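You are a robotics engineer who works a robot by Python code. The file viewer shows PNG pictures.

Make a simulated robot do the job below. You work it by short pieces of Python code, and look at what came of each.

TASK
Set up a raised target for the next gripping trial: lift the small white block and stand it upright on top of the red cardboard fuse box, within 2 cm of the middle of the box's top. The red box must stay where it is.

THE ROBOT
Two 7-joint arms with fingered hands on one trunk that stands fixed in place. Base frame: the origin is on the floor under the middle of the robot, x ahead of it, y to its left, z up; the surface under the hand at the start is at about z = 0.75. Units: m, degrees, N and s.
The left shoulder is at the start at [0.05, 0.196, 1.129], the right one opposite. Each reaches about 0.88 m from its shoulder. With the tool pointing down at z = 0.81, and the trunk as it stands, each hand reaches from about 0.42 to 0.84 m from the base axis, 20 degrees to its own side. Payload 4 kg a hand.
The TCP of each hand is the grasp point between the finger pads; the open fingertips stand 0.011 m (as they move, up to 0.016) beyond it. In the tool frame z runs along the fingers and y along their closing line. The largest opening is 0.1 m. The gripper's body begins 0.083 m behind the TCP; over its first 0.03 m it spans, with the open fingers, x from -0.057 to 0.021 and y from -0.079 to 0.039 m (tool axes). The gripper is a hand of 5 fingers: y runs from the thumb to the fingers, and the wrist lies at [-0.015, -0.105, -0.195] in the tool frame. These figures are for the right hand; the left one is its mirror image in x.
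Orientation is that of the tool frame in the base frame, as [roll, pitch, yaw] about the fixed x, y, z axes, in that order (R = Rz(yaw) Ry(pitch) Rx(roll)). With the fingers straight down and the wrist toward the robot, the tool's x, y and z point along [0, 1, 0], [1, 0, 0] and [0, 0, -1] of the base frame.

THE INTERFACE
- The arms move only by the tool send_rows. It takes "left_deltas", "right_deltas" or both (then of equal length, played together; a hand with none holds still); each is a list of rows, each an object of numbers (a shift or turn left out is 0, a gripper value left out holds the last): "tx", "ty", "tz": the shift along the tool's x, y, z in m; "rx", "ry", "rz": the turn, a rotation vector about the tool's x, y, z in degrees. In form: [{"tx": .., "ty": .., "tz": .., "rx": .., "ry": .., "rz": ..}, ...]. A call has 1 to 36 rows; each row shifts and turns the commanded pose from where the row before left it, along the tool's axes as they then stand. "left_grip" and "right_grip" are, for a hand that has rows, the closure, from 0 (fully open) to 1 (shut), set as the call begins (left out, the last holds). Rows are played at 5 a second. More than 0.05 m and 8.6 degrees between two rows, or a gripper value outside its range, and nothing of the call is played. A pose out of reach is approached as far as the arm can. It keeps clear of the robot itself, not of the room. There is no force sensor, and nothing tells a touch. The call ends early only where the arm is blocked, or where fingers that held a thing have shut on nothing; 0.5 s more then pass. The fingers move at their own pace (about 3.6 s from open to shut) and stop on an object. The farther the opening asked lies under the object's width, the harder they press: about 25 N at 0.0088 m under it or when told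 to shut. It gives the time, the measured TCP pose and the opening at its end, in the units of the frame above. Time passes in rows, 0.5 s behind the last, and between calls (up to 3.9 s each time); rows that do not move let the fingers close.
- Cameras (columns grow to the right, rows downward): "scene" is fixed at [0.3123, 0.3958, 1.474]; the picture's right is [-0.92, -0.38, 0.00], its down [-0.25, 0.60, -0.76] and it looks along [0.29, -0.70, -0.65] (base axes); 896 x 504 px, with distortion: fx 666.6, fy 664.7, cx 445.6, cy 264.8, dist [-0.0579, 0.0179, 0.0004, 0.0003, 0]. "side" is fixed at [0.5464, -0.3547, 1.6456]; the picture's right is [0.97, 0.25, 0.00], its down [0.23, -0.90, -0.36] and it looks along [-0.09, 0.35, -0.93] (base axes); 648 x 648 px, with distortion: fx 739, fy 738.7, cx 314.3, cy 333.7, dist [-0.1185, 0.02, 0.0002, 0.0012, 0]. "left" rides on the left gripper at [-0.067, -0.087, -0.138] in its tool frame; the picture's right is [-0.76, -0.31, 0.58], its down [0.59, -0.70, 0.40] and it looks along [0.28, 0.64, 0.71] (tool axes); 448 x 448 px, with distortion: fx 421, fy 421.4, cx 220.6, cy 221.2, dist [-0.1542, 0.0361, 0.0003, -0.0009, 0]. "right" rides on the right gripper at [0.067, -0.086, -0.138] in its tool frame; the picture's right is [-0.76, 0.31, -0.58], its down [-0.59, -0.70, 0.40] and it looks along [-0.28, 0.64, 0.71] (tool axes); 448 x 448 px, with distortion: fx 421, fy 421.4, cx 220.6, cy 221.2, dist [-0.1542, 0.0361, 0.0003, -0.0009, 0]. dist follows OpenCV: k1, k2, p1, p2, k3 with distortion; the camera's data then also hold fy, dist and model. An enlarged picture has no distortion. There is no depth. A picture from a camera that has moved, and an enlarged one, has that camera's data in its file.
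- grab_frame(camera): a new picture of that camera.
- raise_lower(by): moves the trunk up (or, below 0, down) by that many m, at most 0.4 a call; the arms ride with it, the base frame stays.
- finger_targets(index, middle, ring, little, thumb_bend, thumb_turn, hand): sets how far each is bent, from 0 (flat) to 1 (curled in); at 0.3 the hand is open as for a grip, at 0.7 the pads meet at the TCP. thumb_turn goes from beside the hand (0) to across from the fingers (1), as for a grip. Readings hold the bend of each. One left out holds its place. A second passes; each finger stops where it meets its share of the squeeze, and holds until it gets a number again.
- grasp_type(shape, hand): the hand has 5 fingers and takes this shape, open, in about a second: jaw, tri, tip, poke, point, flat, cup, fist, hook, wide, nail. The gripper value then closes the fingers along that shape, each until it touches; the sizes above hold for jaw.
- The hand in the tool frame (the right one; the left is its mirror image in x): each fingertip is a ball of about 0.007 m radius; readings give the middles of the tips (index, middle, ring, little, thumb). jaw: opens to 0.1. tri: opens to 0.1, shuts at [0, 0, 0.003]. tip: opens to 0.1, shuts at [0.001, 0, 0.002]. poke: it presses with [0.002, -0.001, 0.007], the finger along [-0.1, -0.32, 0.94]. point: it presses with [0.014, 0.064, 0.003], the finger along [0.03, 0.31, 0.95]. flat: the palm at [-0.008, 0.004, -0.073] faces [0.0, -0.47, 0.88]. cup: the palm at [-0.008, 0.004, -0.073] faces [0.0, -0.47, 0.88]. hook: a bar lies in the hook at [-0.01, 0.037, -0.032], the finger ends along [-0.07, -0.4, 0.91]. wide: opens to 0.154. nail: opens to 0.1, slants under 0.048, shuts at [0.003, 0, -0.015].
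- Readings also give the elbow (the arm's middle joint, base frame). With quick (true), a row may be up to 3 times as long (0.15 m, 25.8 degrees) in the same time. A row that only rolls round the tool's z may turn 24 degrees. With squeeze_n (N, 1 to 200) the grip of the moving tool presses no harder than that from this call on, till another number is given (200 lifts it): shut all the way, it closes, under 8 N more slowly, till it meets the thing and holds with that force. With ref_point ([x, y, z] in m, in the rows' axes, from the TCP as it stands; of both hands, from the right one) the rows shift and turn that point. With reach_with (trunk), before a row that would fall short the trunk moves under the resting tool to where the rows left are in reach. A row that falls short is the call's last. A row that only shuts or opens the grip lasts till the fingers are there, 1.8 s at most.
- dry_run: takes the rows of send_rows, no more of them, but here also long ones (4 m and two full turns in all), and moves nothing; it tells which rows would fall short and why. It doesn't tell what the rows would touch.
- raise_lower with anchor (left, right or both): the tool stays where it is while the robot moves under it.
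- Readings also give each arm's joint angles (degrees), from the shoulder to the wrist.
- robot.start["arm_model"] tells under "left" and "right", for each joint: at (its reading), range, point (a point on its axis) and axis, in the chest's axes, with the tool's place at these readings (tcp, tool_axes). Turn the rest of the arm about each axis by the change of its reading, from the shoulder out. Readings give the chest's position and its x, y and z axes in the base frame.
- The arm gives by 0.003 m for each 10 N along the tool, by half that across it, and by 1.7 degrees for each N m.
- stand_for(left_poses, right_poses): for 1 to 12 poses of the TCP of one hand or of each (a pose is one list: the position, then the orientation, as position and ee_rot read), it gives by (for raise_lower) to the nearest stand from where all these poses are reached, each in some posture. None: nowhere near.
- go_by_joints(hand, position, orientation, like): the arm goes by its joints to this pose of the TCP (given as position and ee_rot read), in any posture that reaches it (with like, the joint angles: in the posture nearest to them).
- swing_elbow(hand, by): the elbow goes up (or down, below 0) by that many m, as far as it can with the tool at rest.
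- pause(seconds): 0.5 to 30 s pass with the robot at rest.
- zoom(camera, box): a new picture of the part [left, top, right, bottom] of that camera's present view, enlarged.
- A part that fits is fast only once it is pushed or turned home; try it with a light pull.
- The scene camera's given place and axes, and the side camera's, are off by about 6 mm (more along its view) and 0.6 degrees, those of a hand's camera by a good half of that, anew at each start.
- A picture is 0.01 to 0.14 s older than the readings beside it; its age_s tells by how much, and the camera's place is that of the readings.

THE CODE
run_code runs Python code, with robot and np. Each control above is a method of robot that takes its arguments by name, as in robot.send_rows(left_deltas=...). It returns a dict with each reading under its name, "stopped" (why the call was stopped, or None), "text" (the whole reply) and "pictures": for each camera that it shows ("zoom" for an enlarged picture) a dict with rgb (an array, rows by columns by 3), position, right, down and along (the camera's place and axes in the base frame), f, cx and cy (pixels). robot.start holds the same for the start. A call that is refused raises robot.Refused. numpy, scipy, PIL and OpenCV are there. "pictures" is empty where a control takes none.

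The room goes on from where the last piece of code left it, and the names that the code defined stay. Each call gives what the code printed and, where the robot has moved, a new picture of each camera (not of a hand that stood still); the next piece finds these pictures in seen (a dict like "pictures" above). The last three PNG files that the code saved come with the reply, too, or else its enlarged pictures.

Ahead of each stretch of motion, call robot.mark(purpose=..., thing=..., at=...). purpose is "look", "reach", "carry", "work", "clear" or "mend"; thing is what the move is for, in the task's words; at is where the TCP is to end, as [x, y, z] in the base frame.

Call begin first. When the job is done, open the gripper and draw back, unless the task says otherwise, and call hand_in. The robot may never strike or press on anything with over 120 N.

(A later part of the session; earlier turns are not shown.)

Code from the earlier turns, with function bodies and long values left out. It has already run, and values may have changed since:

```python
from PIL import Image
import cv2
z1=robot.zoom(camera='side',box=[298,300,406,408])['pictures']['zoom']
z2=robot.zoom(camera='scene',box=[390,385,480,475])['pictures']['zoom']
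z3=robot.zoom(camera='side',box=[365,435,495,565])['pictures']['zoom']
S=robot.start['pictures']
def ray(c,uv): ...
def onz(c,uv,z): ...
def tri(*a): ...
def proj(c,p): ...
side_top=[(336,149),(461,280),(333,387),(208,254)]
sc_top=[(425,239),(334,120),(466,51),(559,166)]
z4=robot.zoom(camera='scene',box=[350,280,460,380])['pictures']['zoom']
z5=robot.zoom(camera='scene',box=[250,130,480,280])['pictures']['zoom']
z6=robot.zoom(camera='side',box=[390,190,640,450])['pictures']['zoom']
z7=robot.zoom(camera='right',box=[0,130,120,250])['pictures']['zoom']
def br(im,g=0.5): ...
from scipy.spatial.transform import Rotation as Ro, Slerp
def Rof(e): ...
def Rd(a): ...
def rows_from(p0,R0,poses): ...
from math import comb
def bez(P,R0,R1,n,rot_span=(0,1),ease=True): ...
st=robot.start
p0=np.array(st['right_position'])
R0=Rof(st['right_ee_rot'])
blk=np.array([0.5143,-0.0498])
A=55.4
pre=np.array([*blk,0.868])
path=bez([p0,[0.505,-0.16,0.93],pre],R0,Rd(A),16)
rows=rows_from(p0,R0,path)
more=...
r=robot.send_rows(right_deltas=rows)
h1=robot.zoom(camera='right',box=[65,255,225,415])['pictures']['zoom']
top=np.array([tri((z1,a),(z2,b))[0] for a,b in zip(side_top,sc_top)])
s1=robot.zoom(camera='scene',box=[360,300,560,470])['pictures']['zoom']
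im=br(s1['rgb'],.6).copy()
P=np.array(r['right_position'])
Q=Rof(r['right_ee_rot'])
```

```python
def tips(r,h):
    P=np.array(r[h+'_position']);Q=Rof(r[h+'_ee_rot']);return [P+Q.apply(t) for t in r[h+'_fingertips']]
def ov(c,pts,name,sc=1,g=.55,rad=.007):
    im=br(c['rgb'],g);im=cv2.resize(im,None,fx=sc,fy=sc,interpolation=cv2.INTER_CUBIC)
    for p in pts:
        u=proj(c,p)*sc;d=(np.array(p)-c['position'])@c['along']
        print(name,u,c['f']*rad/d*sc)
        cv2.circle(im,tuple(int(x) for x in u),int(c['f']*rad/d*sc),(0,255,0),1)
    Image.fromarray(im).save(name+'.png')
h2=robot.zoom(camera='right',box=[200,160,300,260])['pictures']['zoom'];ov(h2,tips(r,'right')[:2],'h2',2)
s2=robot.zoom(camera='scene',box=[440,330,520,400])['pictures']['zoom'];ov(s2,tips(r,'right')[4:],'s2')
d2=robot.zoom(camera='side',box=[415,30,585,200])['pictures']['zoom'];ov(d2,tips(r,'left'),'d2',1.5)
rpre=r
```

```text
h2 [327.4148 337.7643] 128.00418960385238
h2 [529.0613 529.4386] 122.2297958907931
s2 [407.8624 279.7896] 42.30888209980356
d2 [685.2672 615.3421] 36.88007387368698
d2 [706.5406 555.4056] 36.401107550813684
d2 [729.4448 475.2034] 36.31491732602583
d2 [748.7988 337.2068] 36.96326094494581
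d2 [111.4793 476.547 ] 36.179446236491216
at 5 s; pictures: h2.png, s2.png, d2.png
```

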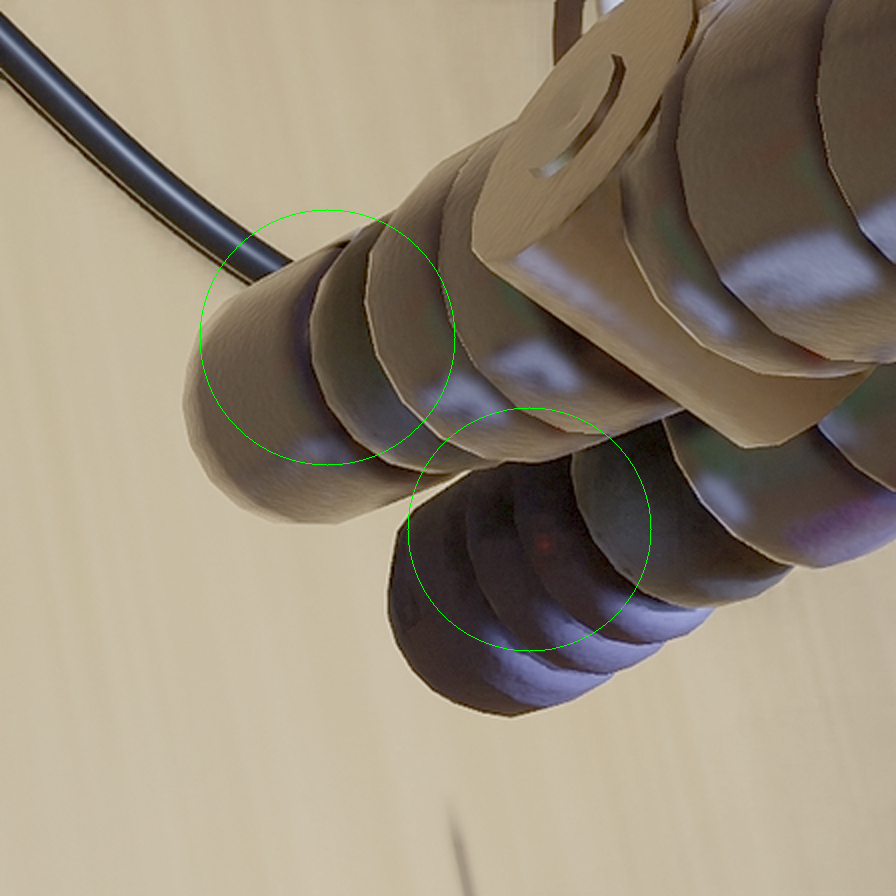

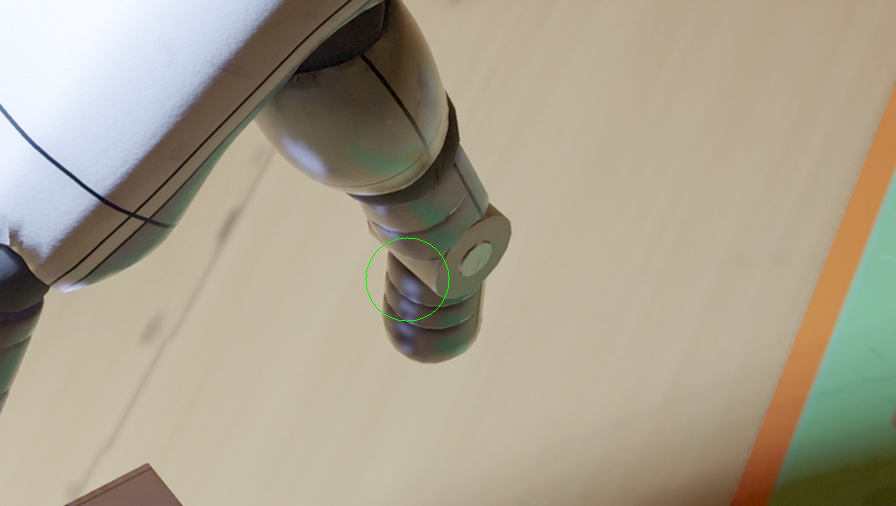

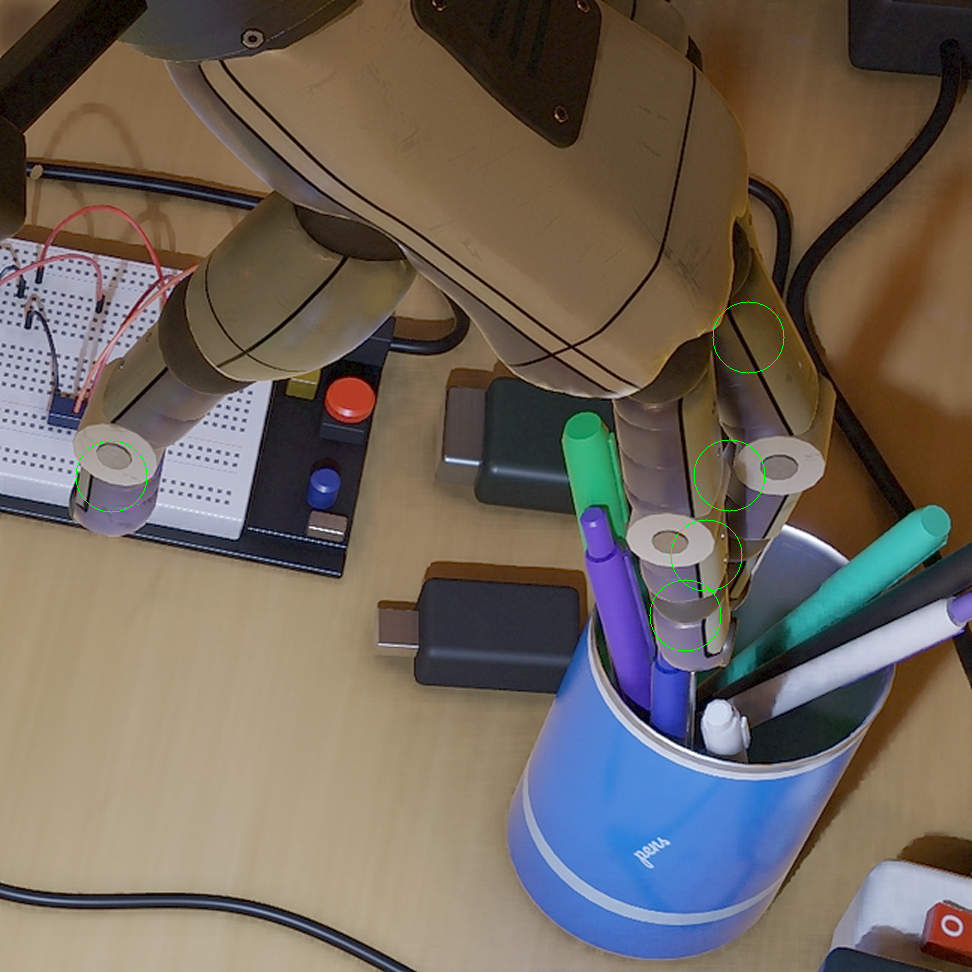

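```python
from scipy.optimize import least_squares
def adj(c,e):
    M=np.array([c['right'],c['down'],c['along']]).T
    M2=M@Ro.from_rotvec(e[3:],degrees=True).as_matrix()
    d={k:v for k,v in c.items() if k!='rgb'};d['position']=c['position']+M@e[:3];d['right'],d['down'],d['along']=M2.T
    return d
def corner(b,i,z):
    a=np.radians(b[2]);u=np.array([np.cos(a),np.sin(a)]);v=np.array([-u[1],u[0]])
    su,sv=[(1,1),(1,-1),(-1,-1),(-1,1)][i]
    return np.r_[b[:2]+su*u*b[3]/2+sv*v*b[4]/2,z]
# obs: (camkey, cam, obj, corner, top?, uv, sigma_m)
obs=[]
for i in range(4):
    obs+= [(0,z1,'b',i,1,side_top[i]),(1,z2,'b',i,1,sc_top[i]),(2,h1,'b',i,1,np.array([(542,124),(844,331),(724,658),(381,444)][i])/2)]
obs+=[(0,z1,'b',3,0,(201,387)),(0,z1,'b',2,0,(317,511)),(1,z2,'b',3,0,(556,392)),(1,z2,'b',0,0,(432,462)),
      (2,h1,'b',0,0,(108,164.5)),(2,h1,'b',3,0,(32.5,295.5)),(2,h1,'b',2,0,(169.5,373))]
obs+=[(0,z3,'r',3,1,(93,193)),(0,z3,'r',0,1,(373,68)),(0,z3,'r',1,1,(549,419)),(0,z3,'r',2,1,(260,552)),(0,z3,'r',3,0,(74,237)),(0,z3,'r',2,0,(232,571)),
      (1,z4,'r',3,1,(563,272)),(1,z4,'r',2,1,(488,62)),(1,z4,'r',3,0,(567,405)),
      (2,z7,'r',1,1,(97,78)),(2,z7,'r',2,1,(112,296)),(2,z7,'r',2,0,(72,367))]
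tr=tips(rpre,'right');tl=tips(rpre,'left')
known=[(2,h2,tr[0],(309/2,400/2)),(2,h2,tr[1],(510/2,594/2)),(1,s2,tr[4],(431,317)),(0,d2,tl[4],(114/1.5,496/1.5)),(0,d2,tl[0],(692/1.5,633/1.5))]
def res(x,useknown=True):
    E=x[:18].reshape(3,6);b=x[18:24];rb=x[24:30];zt=x[30];out=[]
    for k,c,o,i,t,uv in obs:
        B=b if o=='b' else rb;p=corner(B,i,zt+t*B[5]);c2=adj(c,E[k]);d=(p-c2['position'])@c2['along']
        out+=list((proj(c2,p)-uv)*d/c['f']/0.0004)
    if useknown:
      for k,c,p,uv in known:
        c2=adj(c,E[k]);d=(p-c2['position'])@c2['along'];out+=list((proj(c2,p)-uv)*d/c['f']/0.001)
    for k,s in enumerate([1,1,.55]): out+=list(E[k]/(s*np.array([.004,.004,.007,.4,.4,.4])))
    return np.array(out)
x0=np.r_[np.zeros(18),.514,-.05,55,.034,.037,.084,.641,-.198,38,.075,.09,.056,.74]
for uk in (False,True):
    sol=least_squares(res,x0,args=(uk,),x_scale='jac');x=sol.x
    print(x[:18].reshape(3,6),'\nblock',x[18:24],'\nbox',x[24:30],'\ntable',x[30],'cost',sol.cost)
    print(np.sqrt(np.diag(np.linalg.inv(sol.jac.T@sol.jac)))[18:])
```

```text
[[ 0.0013  0.0009 -0.0003 -0.0526 -0.2555 -0.1206]
 [-0.0018 -0.0015  0.0046  0.2699 -0.0338  0.1894]
 [ 0.0002 -0.      0.0005 -0.0918 -0.0214 -0.1361]] 
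block [ 0.5153 -0.053  55.4299  0.0335  0.0367  0.0825] 
box [ 0.6403 -0.201  38.0539  0.074   0.0884  0.0549] 
table 0.7474210904975358 cost 5.950060477076391
[0.0018 0.0016 0.2834 0.0003 0.0003 0.0008 0.0024 0.0014 0.2197 0.0005
 0.0006 0.0007 0.0039]
[[ 0.0024 -0.0008 -0.0061  0.0171 -0.2765 -0.2563]
 [-0.0017 -0.0016 -0.0012  0.3316 -0.1519  0.0947]
 [ 0.0015 -0.003  -0.0006 -0.0325 -0.0962 -0.2831]] 
block [ 0.5158 -0.0507 55.5972  0.0337  0.0368  0.0828] 
box [ 0.6417 -0.1991 38.1904  0.0744  0.0889  0.055 ] 
table 0.7492521172709026 cost 9.843852499147735
[0.0006 0.0005 0.2516 0.0002 0.0002 0.0006 0.0009 0.0007 0.1716 0.0004
 0.0003 0.0007 0.0014]
at 5 s; pictures: none, as the robot has not moved
```

```python
fit=x.copy();E=fit[:18].reshape(3,6)
P=np.array(r['right_position']);Q=Rof(r['right_ee_rot'])
g=np.array([0.5158,-0.0508,0.814]);A=55.6
path=bez([P,[g[0],g[1],0.85],g],Q,Rd(A),6)
r=robot.send_rows(right_deltas=rows_from(P,Q,path),right_grip=0.38,squeeze_n=10)
def show(r):
    print({k:v for k,v in r.items() if k.startswith('right') or k in('stopped','clock')})
show(r)
```

```text
{'stopped': None, 'clock': 6.9, 'right_position': [0.5163, -0.0496, 0.8148], 'right_ee_rot': [179.8, 0.2, 145.7], 'right_finger_gap': 0.0618, 'right_shape': 'tri', 'right_bend': [0.45, 0.45, 0.94, 0.96, 0.46, 0.99], 'right_fingertips': [[0.0092, 0.0379, 0.004], [-0.0089, 0.0377, 0.0045], [-0.0239, -0.0164, -0.0407], [-0.0344, -0.0155, -0.0495], [0.0003, -0.0396, 0.0027]], 'right_joint angles': [47.6, 34.8, -47.4, 108.2, 57.1, -71.6, -3.1], 'right_elbow': [0.2622, -0.3758, 0.9246], "right joints allow a turn about the tool's z of": [80.0, -180.0]}
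at 7 s; pictures: scene, right, side
```

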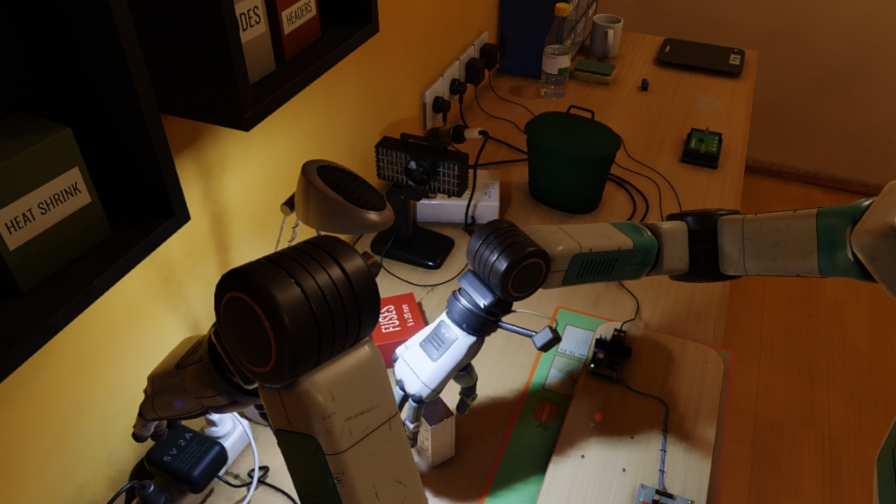

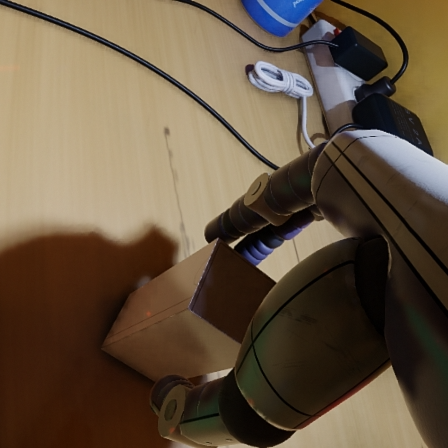

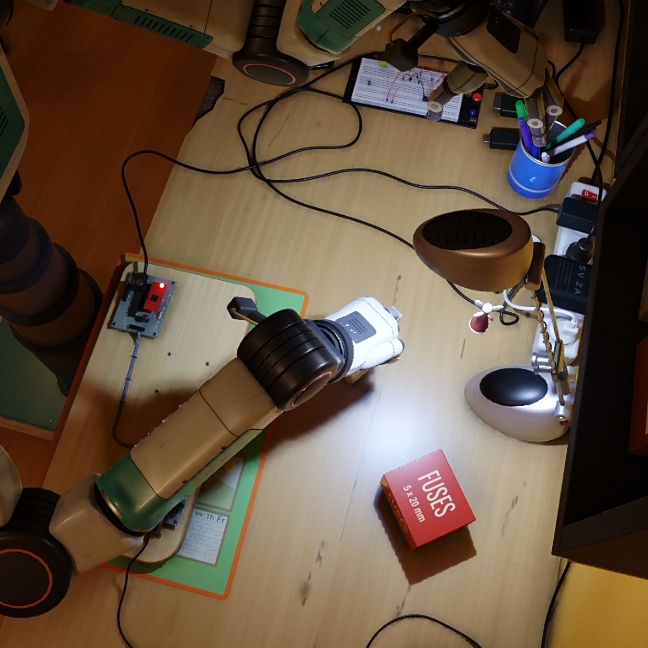

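```python
r=robot.send_rows(right_deltas=[{}],right_grip=1.0,squeeze_n=10)
show(r)
def drawblk(c,pts,name,sc=2,g=.55):
    im=cv2.resize(br(c['rgb'],g),None,fx=sc,fy=sc,interpolation=cv2.INTER_CUBIC)
    for p in pts:
        u=proj(c,p)*sc;cv2.circle(im,tuple(int(v) for v in u),3,(0,255,0),-1)
    Image.fromarray(im).save(name+'.png')
def cz(cam,box):
    c=robot.zoom(camera=cam,box=box)['pictures']['zoom'];d=adj(c,E[{'side':0,'scene':1,'right':2}[cam]]);d['rgb']=c['rgb'];return d
bp=[corner(fit[18:24],i,fit[30]+t*fit[23]) for t in (0,1) for i in range(4)]
h3=cz('right',[80,200,320,440]);drawblk(h3,bp,'h3')
rg=r
```

```text
{'stopped': None, 'clock': 9.4, 'right_position': [0.5163, -0.0497, 0.8148], 'right_ee_rot': [179.8, 0.2, 145.7], 'right_finger_gap': 0.0262, 'right_shape': 'tri', 'right_bend': [0.61, 0.61, 0.97, 1.0, 0.56, 1.0], 'right_fingertips': [[0.0093, 0.0175, 0.0047], [-0.0078, 0.0187, 0.0045], [-0.023, -0.0181, -0.0472], [-0.0322, -0.0173, -0.0551], [-0.001, -0.0256, 0.003]], 'right_joint angles': [47.7, 34.8, -47.4, 108.2, 57.1, -71.6, -3.1], 'right_elbow': [0.2622, -0.3758, 0.9246], "right joints allow a turn about the tool's z of": [80.0, -180.0]}
at 9 s; pictures: scene, right, side, h3.png
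```

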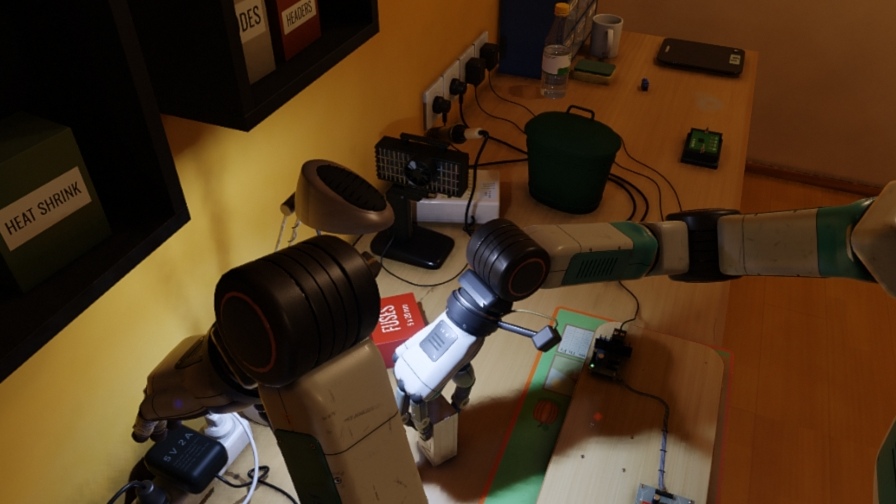

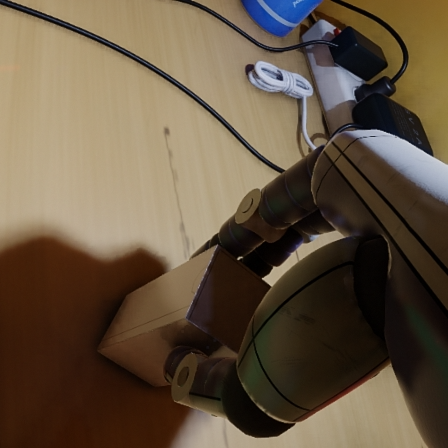

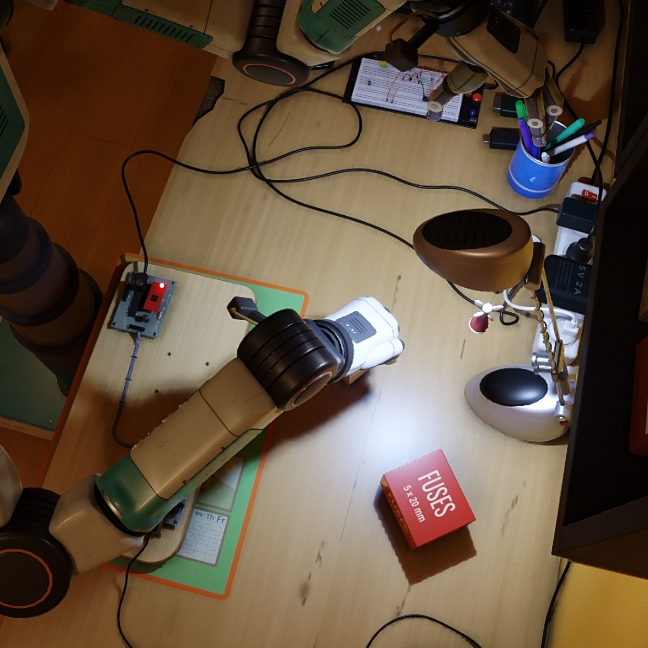

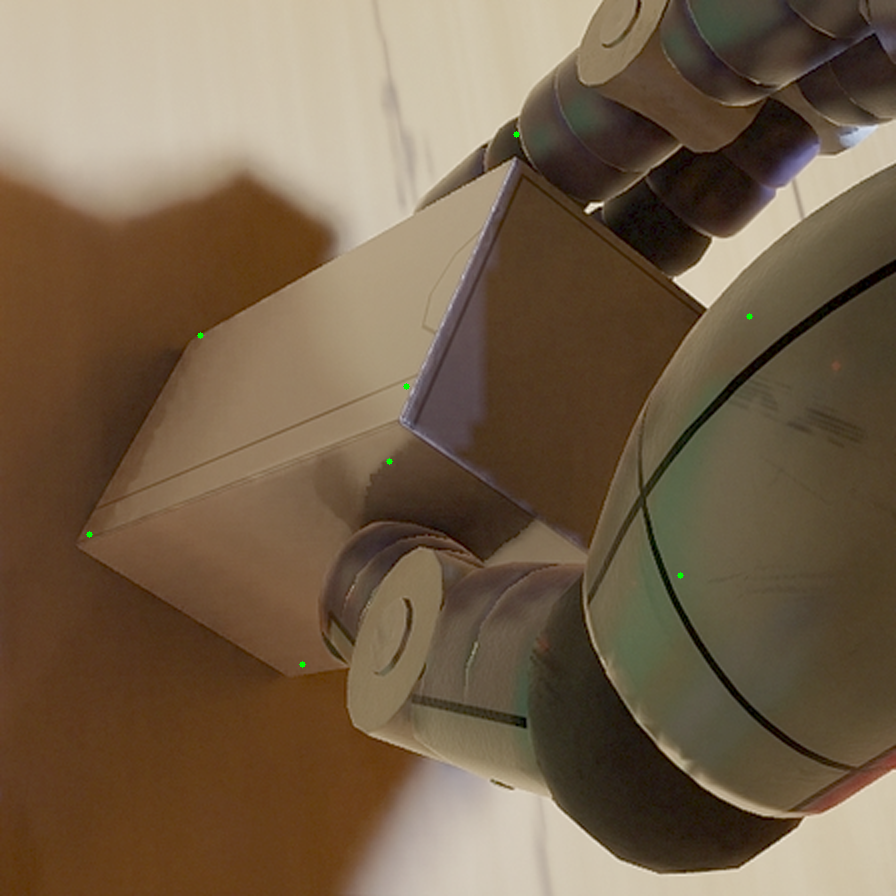

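```python
c6=adj(z6,E[0]);c5=adj(z5,E[1])
print(tri((c6,(274,259)),(c5,(292,342))))
for z in (1.08,1.06,1.04,1.02,1.0,0.98,0.96):
    print(z,onz(c6,(272,259),z),onz(c6,(249,295),z),onz(c6,(227,337),z))
def fitblk(obs,p0,yaw):
    dims=np.array([fit[21],fit[22],fit[23]])
    def pt(x,i,t):
        su,sv=[(1,1),(1,-1),(-1,-1),(-1,1)][i]
        return x[:3]+Rof(x[3:]).apply([su*dims[0]/2,sv*dims[1]/2,t*dims[2]])
    def f(x): return np.concatenate([(proj(c,pt(x,i,t))-np.array(uv))*((x[:3]-c['position'])@c['along'])/c['f']*1000 for c,i,t,uv in obs])
    s=least_squares(f,np.r_[p0,0,0,yaw],x_scale='jac');return s.x,s.fun
hb=[(0,1,(515,158)),(3,1,(400,422)),(0,0,(189,343)),(3,0,(77,544)),(2,0,(289,677))]
xb,e=fitblk([(h3,i,t,np.array(uv)/2) for i,t,uv in hb],[.515,-.05,.75],55);print(xb,e)
```

```text
(array([ 0.6402, -0.0549,  1.0605]), [0.0039, 0.0039])
1.08 [ 0.633  -0.0669  1.08  ] [ 0.6276 -0.0824  1.08  ] [ 0.6229 -0.0998  1.08  ]
1.06 [ 0.636  -0.0568  1.06  ] [ 0.6303 -0.0728  1.06  ] [ 0.6255 -0.0908  1.06  ]
1.04 [ 0.6389 -0.0467  1.04  ] [ 0.6331 -0.0633  1.04  ] [ 0.6281 -0.0819  1.04  ]
1.02 [ 0.6419 -0.0366  1.02  ] [ 0.6358 -0.0537  1.02  ] [ 0.6307 -0.0729  1.02  ]
1.0 [ 0.6448 -0.0265  1.    ] [ 0.6386 -0.0442  1.    ] [ 0.6333 -0.064   1.    ]
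0.98 [ 0.6477 -0.0164  0.98  ] [ 0.6413 -0.0346  0.98  ] [ 0.6359 -0.055   0.98  ]
0.96 [ 0.6507 -0.0063  0.96  ] [ 0.6441 -0.0251  0.96  ] [ 0.6384 -0.0461  0.96  ]
[ 0.5135 -0.0519  0.7497  1.1511 -1.0006 55.6912] [-0.0391  0.1669  0.0326 -0.1315  0.1863 -0.1991 -0.2519  0.2392  0.0901
 -0.0828]
at 9 s; pictures: none, as the robot has not moved
```

```python
P=np.array(r['right_position']);Q=Rof(r['right_ee_rot'])
off=Q.inv().apply(xb[:3]-P);Rrel=Q.inv()*Rof(xb[3:])
boxc=np.array([fit[24],fit[25],fit[30]+fit[29]])
Qp=Rof([0,0,38.2])*Rrel.inv();Pp=boxc-Qp.apply(off)
print(off,Pp,Qp.as_euler('xyz',degrees=True))
hov=Pp+[0,0,0.018]
path=bez([P,P+[0,0,0.085],[0.525,-0.11,0.905],[0.61,-0.19,0.915],hov],Q,Qp,16,rot_span=(0.15,0.95))
for q,R in path: print(q, q+R.apply(off))
robot.mark(purpose='carry',thing='small white block',at=[float(v) for v in Pp])
r=robot.send_rows(right_deltas=rows_from(P,Q,path));show(r)
h4=cz('right',[80,200,320,440])
rp=[corner(fit[24:30],i,boxc[2]) for i in range(4)]
drawblk(h4,rp+[boxc],'h4')
s4=cz('scene',[340,240,470,380]);drawblk(s4,rp+[boxc],'s4',1)
```

```text
[ 0.0012 -0.0036  0.0651] [ 0.6451 -0.1961  0.8693] [-179.1992    1.3509  128.2123]
[ 0.5163 -0.0498  0.8209] [ 0.5136 -0.0521  0.7558]
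[ 0.5165 -0.0506  0.8309] [ 0.5137 -0.0529  0.7658]
[ 0.5171 -0.0531  0.8441] [ 0.5143 -0.0553  0.779 ]
[ 0.5188 -0.0587  0.8591] [ 0.516 -0.061  0.794]
[ 0.5227 -0.0688  0.8739] [ 0.5199 -0.0712  0.8088]
[ 0.5297 -0.0833  0.8859] [ 0.5269 -0.0857  0.8208]
[ 0.5396 -0.1     0.8943] [ 0.5367 -0.1025  0.8292]
[ 0.5516 -0.1173  0.8996] [ 0.5486 -0.12    0.8346]
[ 0.5651 -0.1342  0.9026] [ 0.562  -0.1369  0.8376]
[ 0.5793 -0.1499  0.9038] [ 0.5762 -0.1527  0.8387]
[ 0.5938 -0.1638  0.9034] [ 0.5906 -0.1667  0.8384]
[ 0.6078 -0.1756  0.9017] [ 0.6045 -0.1786  0.8367]
[ 0.6207 -0.1849  0.8988] [ 0.6174 -0.1879  0.8338]
[ 0.6318 -0.1913  0.8949] [ 0.6285 -0.1943  0.8299]
[ 0.6402 -0.1948  0.8907] [ 0.6368 -0.1979  0.8256]
[ 0.6451 -0.1961  0.8873] [ 0.6417 -0.1991  0.8222]
{'stopped': 'stopped in row 11 (right hand): the held thing left the tool; the commanded pose is now the measured one', 'clock': 12.0, 'right_position': [0.5878, -0.1611, 0.9015], 'right_ee_rot': [-179.5, 0.5, 133.3], 'right_finger_gap': 0.0129, 'right_shape': 'tri', 'right_bend': [0.67, 0.68, 0.94, 0.96, 0.65, 1.0], 'right_fingertips': [[0.0081, 0.0112, 0.0034], [-0.0091, 0.0102, 0.0031], [-0.0245, -0.0171, -0.042], [-0.0332, -0.0161, -0.0506], [-0.0006, -0.0151, 0.002]], 'right_joint angles': [56.9, 41.0, -38.9, 99.4, 65.2, -78.4, -4.0], 'right_elbow': [0.275, -0.4054, 0.9765], "right joints allow a turn about the tool's z of": [190.0, -160.0]}
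at 12 s; pictures: scene, right, side, h4.png, s4.png
```

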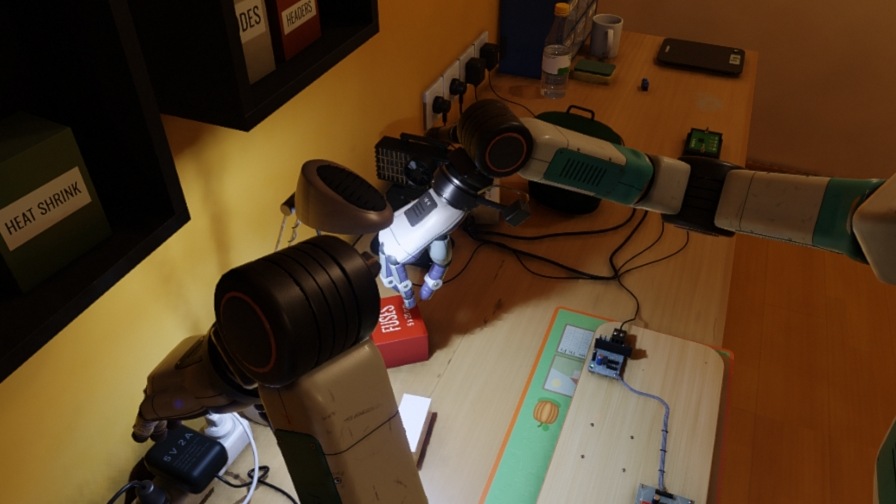

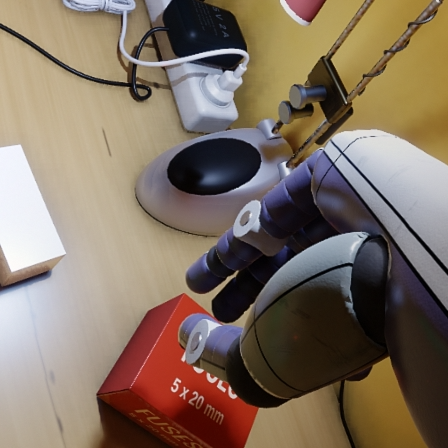

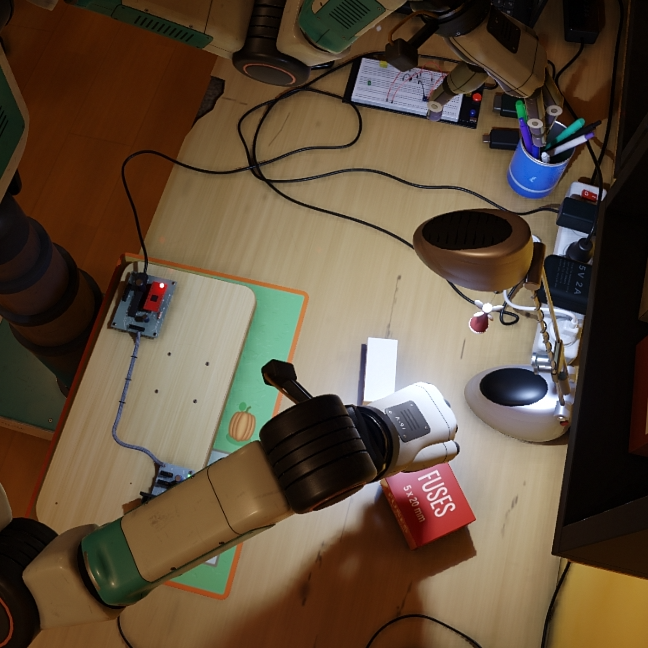

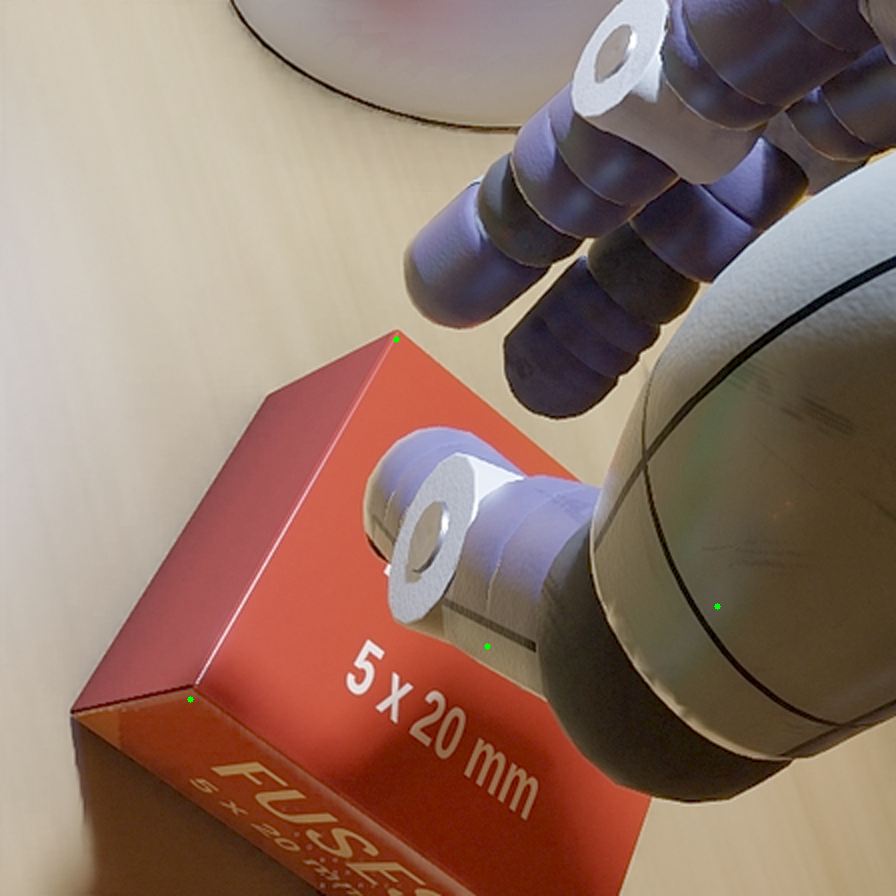

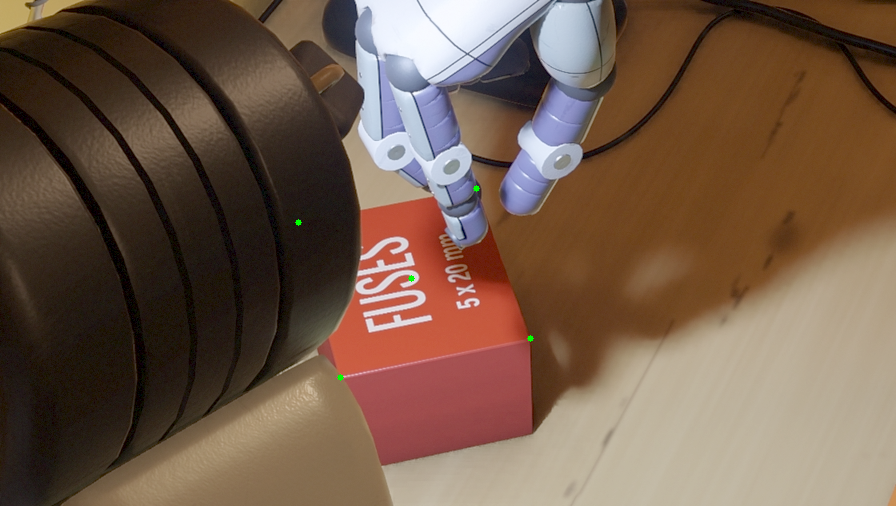

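```python
d5=cz('side',[330,320,438,428]);drawblk(d5,[],'d5',1.5,g=1.6)
s5=cz('scene',[370,385,460,480]);drawblk(s5,[],'s5',1.5,g=1.0)
h5=cz('right',[0,135,160,295]);drawblk(h5,[],'h5',2,g=1.0)
```

```text
at 12 s; pictures: d5.png, s5.png, h5.png
```

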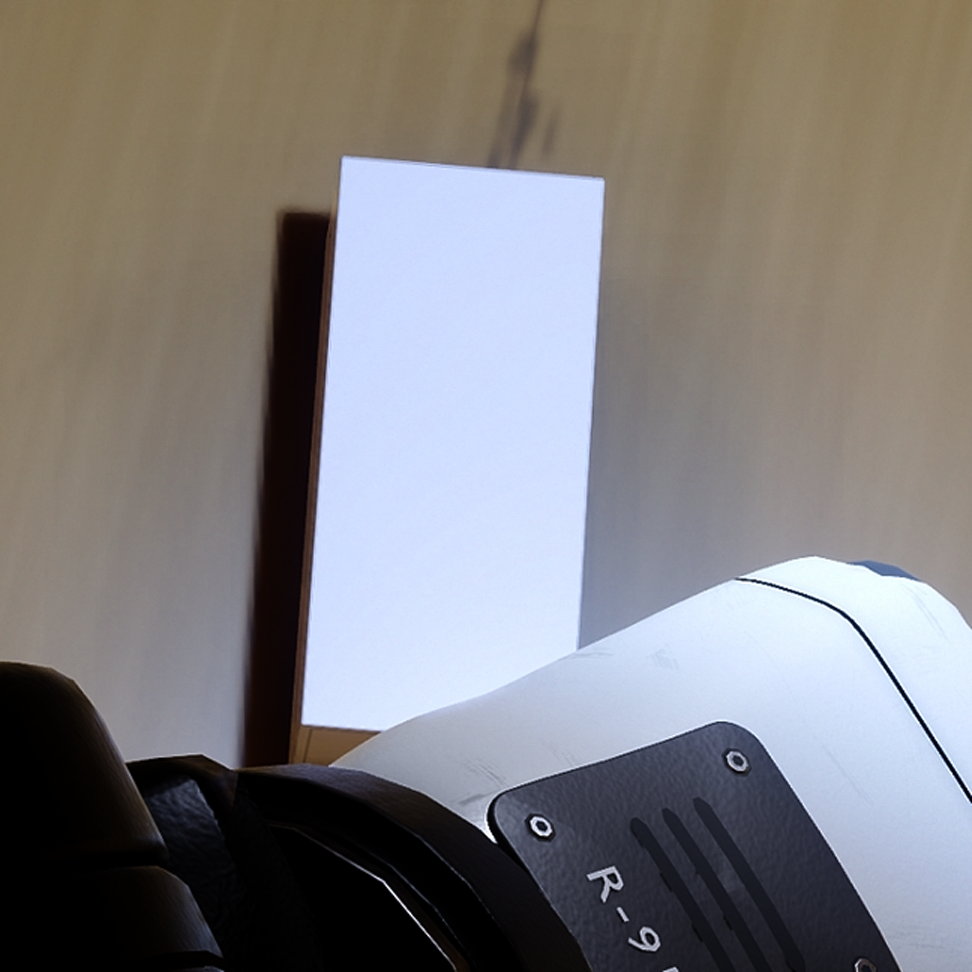

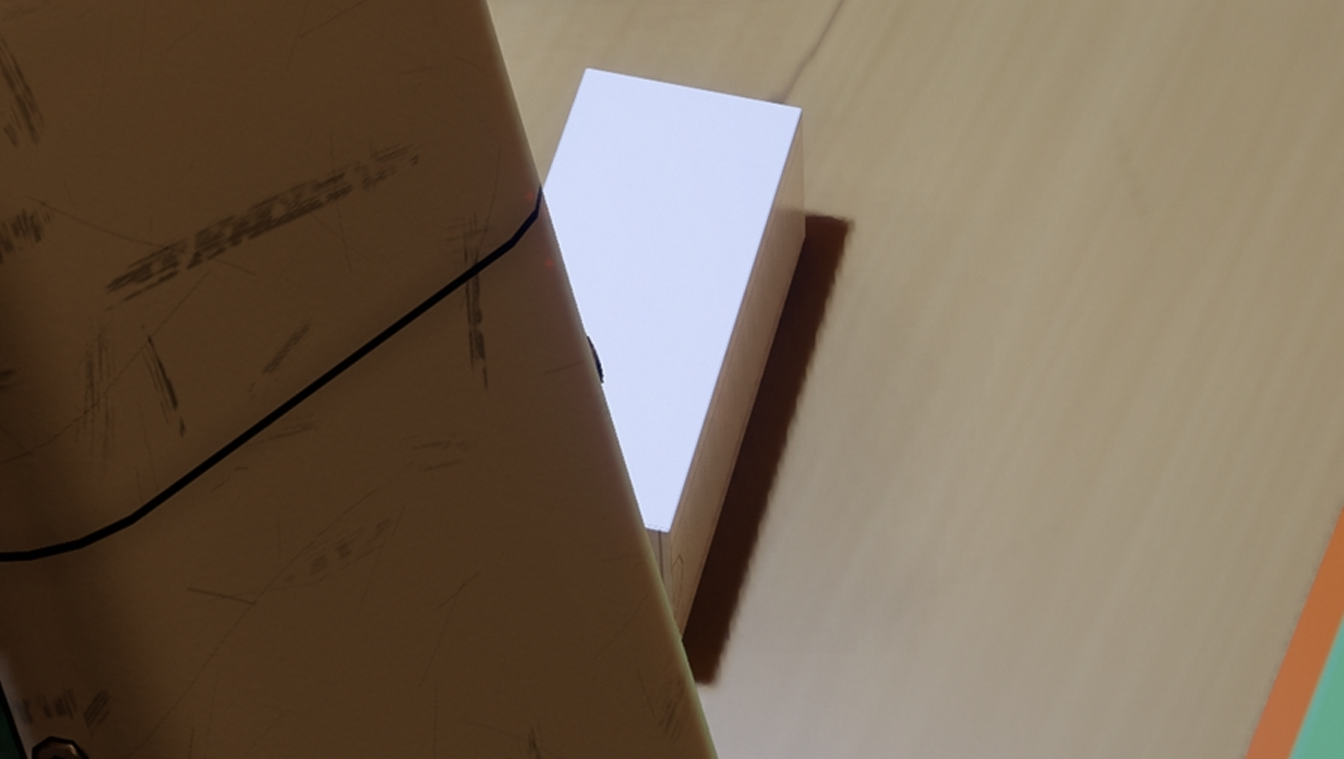

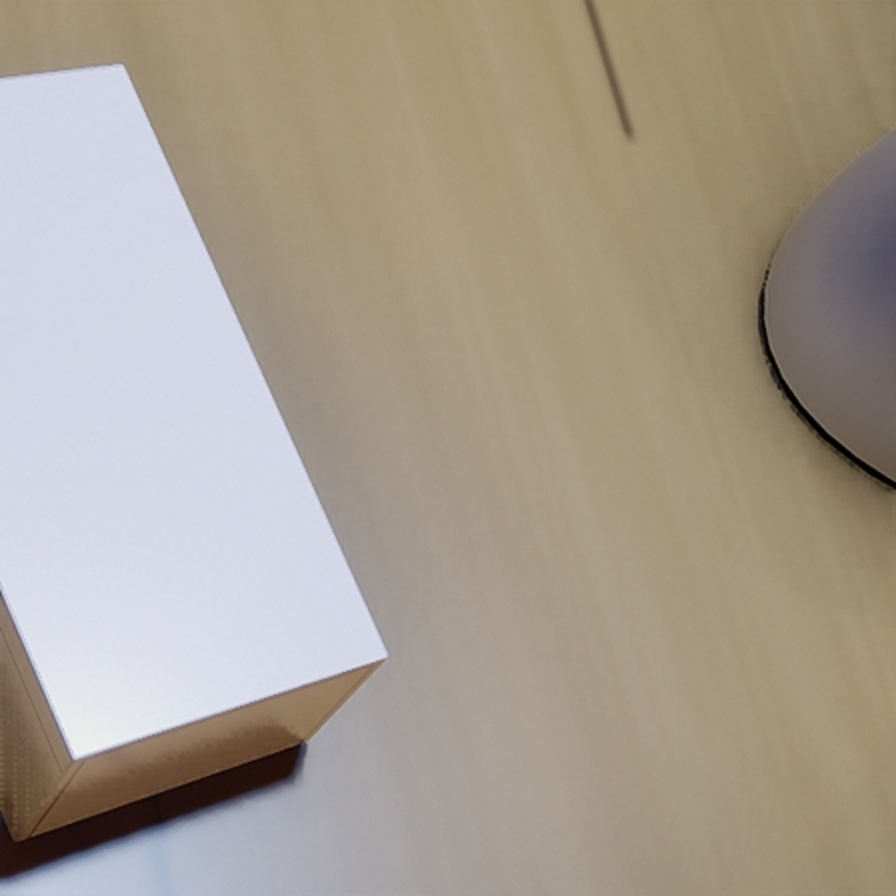

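```python
dims=np.array([fit[21],fit[22],fit[23]]);zt=fit[30]
def bpt(p,R,i,t):
    su,sv=[(1,1),(1,-1),(-1,-1),(-1,1)][i]
    return p+R.apply([su*dims[0]/2,sv*dims[1]/2,t*dims[2]])
def fitb(obs,p0,R0):
    def f(x):
        R=Ro.from_rotvec(x[3:])*R0
        return np.concatenate([(proj(c,bpt(x[:3],R,i,t))-np.array(uv))*((x[:3]-c['position'])@c['along'])/c['f']*1000 for c,i,t,uv in obs])
    s=least_squares(f,np.r_[p0,0,0,0],x_scale='jac');return s.x[:3],Ro.from_rotvec(s.x[3:])*R0,s.fun
for c,uvs,sc in ((d5,[(342,155),(605,178),(301,725)],1.5),(s5,[(668,531),(802,108),(587,68)],1.5),(h5,[(123,64),(76,760),(388,656)],2)):
    print([onz(c,np.array(uv)/sc,zt+dims[0]) for uv in uvs])
L=np.array([-.19,.98,0]);L/=np.linalg.norm(L);u=np.array([0,0,-1.]);R0=Ro.from_matrix(np.array([u,np.cross(L,u),L]).T)
ob=[(d5,3,1,np.array((342,155))/1.5),(d5,2,1,np.array((605,178))/1.5),(d5,3,0,np.array((301,725))/1.5),
    (s5,3,1,np.array((668,531))/1.5),(s5,3,0,np.array((802,108))/1.5),(s5,2,0,np.array((587,68))/1.5),(s5,0,0,np.array((805,237))/1.5),
    (h5,2,1,np.array((123,64))/2),(h5,3,0,np.array((76,760))/2),(h5,2,0,np.array((388,656))/2),(h5,1,0,np.array((305,741))/2),(h5,0,0,np.array((17,841))/2)]
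pb,Rb,e=fitb(ob,[.555,-.095,.766],R0);print(pb,Rb.as_matrix(),e)
L=Rb.apply([0,0,1]);cen=pb+L*dims[2]/2;L[2]=0;L/=np.linalg.norm(L);print(cen,np.degrees(np.arctan2(L[1],L[0])))
ay=np.degrees(np.arctan2(L[1],L[0]))-90
def Rt(a,t): return Rd(a)*Ro.from_euler('y',t,degrees=True)
print(Rt(ay,-25).as_matrix(),Rt(-25,65).as_matrix())
G=cen+0.011*L;G[2]=zt+0.0165
P=np.array(r['right_position']);Q=Rof(r['right_ee_rot'])
for yaw in (-15,-30,-50):
    pl=boxc+[0,0,0.0524]
    ps=[(G+[0,0,.05],Rt(ay,-25)),(G,Rt(ay,-25)),(G+[0,0,.03],Rt(ay,-25)),([0.56,-0.11,0.86],Rt((ay+yaw)/2,20)),(pl+[0,0,.025],Rt(yaw,65)),(pl,Rt(yaw,65)),(pl+Rt(yaw,65).apply([0,0,-.1])+[0,0,.03],Rt(yaw,65))]
    print(yaw,robot.dry_run(right_deltas=rows_from(P,Q,ps))['text'])
```

```text
[array([ 0.529 , -0.0185,  0.7829]), array([ 0.5654, -0.0126,  0.7829]), array([ 0.5423, -0.1007,  0.7829])]
[array([ 0.5293, -0.0188,  0.7829]), array([ 0.5425, -0.1009,  0.7829]), array([ 0.5789, -0.0949,  0.7829])]
[array([ 0.5665, -0.0114,  0.7829]), array([ 0.5437, -0.0994,  0.7829]), array([ 0.5798, -0.0932,  0.7829])]
[ 0.561 -0.097  0.767] [[ 0.0069 -0.9865 -0.1637]
 [ 0.0039 -0.1636  0.9865]
 [-1.     -0.0074  0.0027]] [ 0.2103 -0.3134  0.1735 -0.5759  0.5211 -0.6631 -0.0957 -0.2937 -0.5017
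  0.0428 -0.5529 -0.1204 -0.6928 -0.4461 -0.4858  0.1663 -0.8492  0.6738
 -0.218   0.5376  0.3225  0.2313 -0.5938  0.6305]
[ 0.5542 -0.0562  0.7671] 99.41924789629401
[[-0.1483  0.9865  0.0692]
 [ 0.8941  0.1637 -0.4169]
 [-0.4226  0.     -0.9063]] [[ 0.1786  0.9063  0.383 ]
 [ 0.383  -0.4226  0.8214]
 [ 0.9063  0.     -0.4226]]
-15 every row is in reach
right fingertips at the last pose, as now bent (base frame): [[0.63, -0.284, 0.934], [0.624, -0.289, 0.919], [0.589, -0.329, 0.924], [0.587, -0.34, 0.919], [0.608, -0.282, 0.927]]
-30 every row is in reach
right fingertips at the last pose, as now bent (base frame): [[0.608, -0.278, 0.934], [0.602, -0.282, 0.919], [0.557, -0.311, 0.924], [0.553, -0.321, 0.919], [0.588, -0.27, 0.927]]
-50 every row is in reach
right fingertips at the last pose, as now bent (base frame): [[0.584, -0.263, 0.934], [0.576, -0.264, 0.919], [0.525, -0.275, 0.924], [0.517, -0.283, 0.919], [0.567, -0.248, 0.927]]
at 12 s; pictures: scene, side
```

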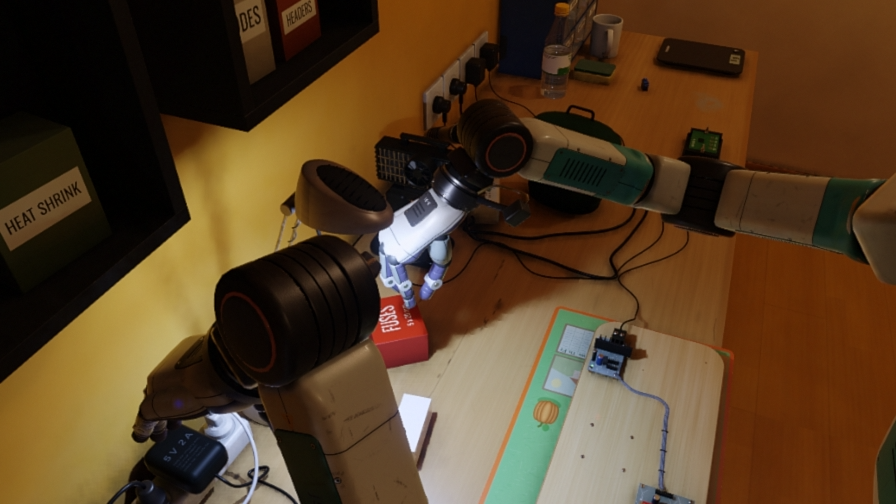

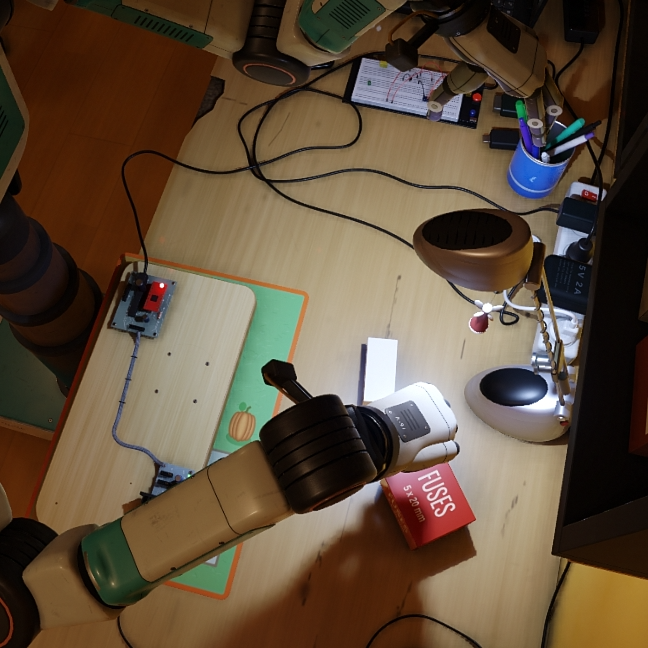

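```python
hand=[((0.006,.056,0),.009),((-.028,.058,0),.009),((-.043,.054,-.021),.009),((0,-.058,.003),.01),((0,-.055,-.03),.014),
      ((.008,.055,-.035),.013),((-.045,.05,-.05),.013),((.008,.035,-.07),.016),((-.042,.025,-.08),.016),((-.015,0,-.1),.042),((-.015,-.05,-.145),.048),((-.015,-.105,-.195),.07),((.067,-.086,-.138),.025)]
obst={'lamp':[((.57,-.05,1.1),.025),((.6,-.05,1.105),.042),((.63,-.048,1.11),.048)],'orn':[((.636,-.054,.99),.015),((.636,-.054,1.02),.018)],
      'base':[(onz(adj(S['side'],E[0]),(490,395),.765),.032)],'box':[((*p[:2],.80),.005) for p in rp]+[((*((rp[i]+rp[(i+1)%4])/2)[:2],.80),.005) for i in range(4)]+[((*boxc[:2],.80),.005)],
      'fan':[((.62,-.41,.93),.045),((.68,-.41,.93),.045),((.62,-.41,.89),.04)],'left':[((.5185,.091,1.15),.025),((.5,.173,1.21),.07),((.42,.22,1.08),.06)]}
def clear(path):
    out={}
    for n,os in obst.items():
        out[n]=round(min(np.linalg.norm(np.array(q)+R.apply(h)-np.array(o))-rh-ro for q,R in path for h,rh in hand for o,ro in os),3)
    out['table']=round(min((np.array(q)+R.apply(h))[2]-rh-zt for q,R in path for h,rh in hand),3)
    return out
Rg=Rt(ay,-25)
path=bez([P,[0.548,-0.10,0.87],G+[0,0,0.075],G+[0,0,0.04]],Q,Rg,11,rot_span=(0,.9))
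c=clear(path);print(c,G)
if min(c.values())>0.015:
    robot.mark(purpose='mend',thing='small white block',at=[float(v) for v in G])
    r=robot.grasp_type(shape='jaw',hand='right')
    P=np.array(r['right_position']);Q=Rof(r['right_ee_rot'])
    r=robot.send_rows(right_deltas=rows_from(P,Q,path),right_grip=0.25,squeeze_n=200);show(r)
    bp=[bpt(pb,Rb,i,t) for t in (0,1) for i in range(4)]
    h6=cz('right',[40,200,280,440]);drawblk(h6,bp,'h6',g=.8)
```

```text
{'lamp': np.float64(0.038), 'orn': np.float64(0.031), 'base': np.float64(0.056), 'box': np.float64(0.072), 'fan': np.float64(0.15), 'left': np.float64(0.094), 'table': np.float64(0.044)} [ 0.5524 -0.0453  0.7658]
{'stopped': None, 'clock': 15.9, 'right_position': [0.5516, -0.0456, 0.8058], 'right_ee_rot': [-179.8, 24.7, 99.6], 'right_finger_gap': 0.0757, 'right_shape': 'jaw', 'right_bend': [0.4, 0.4, 0.4, 0.4, 0.39, 0.99], 'right_fingertips': [[0.0054, 0.0435, 0.0032], [-0.0106, 0.0446, 0.0039], [-0.0284, 0.0446, 0.0008], [-0.043, 0.0452, -0.0155], [0.0009, -0.0457, 0.0036]], 'right_joint angles': [54.6, 18.5, -64.4, 103.4, 8.6, -101.7, 41.3], 'right_elbow': [0.3124, -0.2802, 0.92], "right joints allow a turn about the tool's z of": [30.0, -170.0]}
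at 16 s; pictures: scene, right, side, h6.png
```

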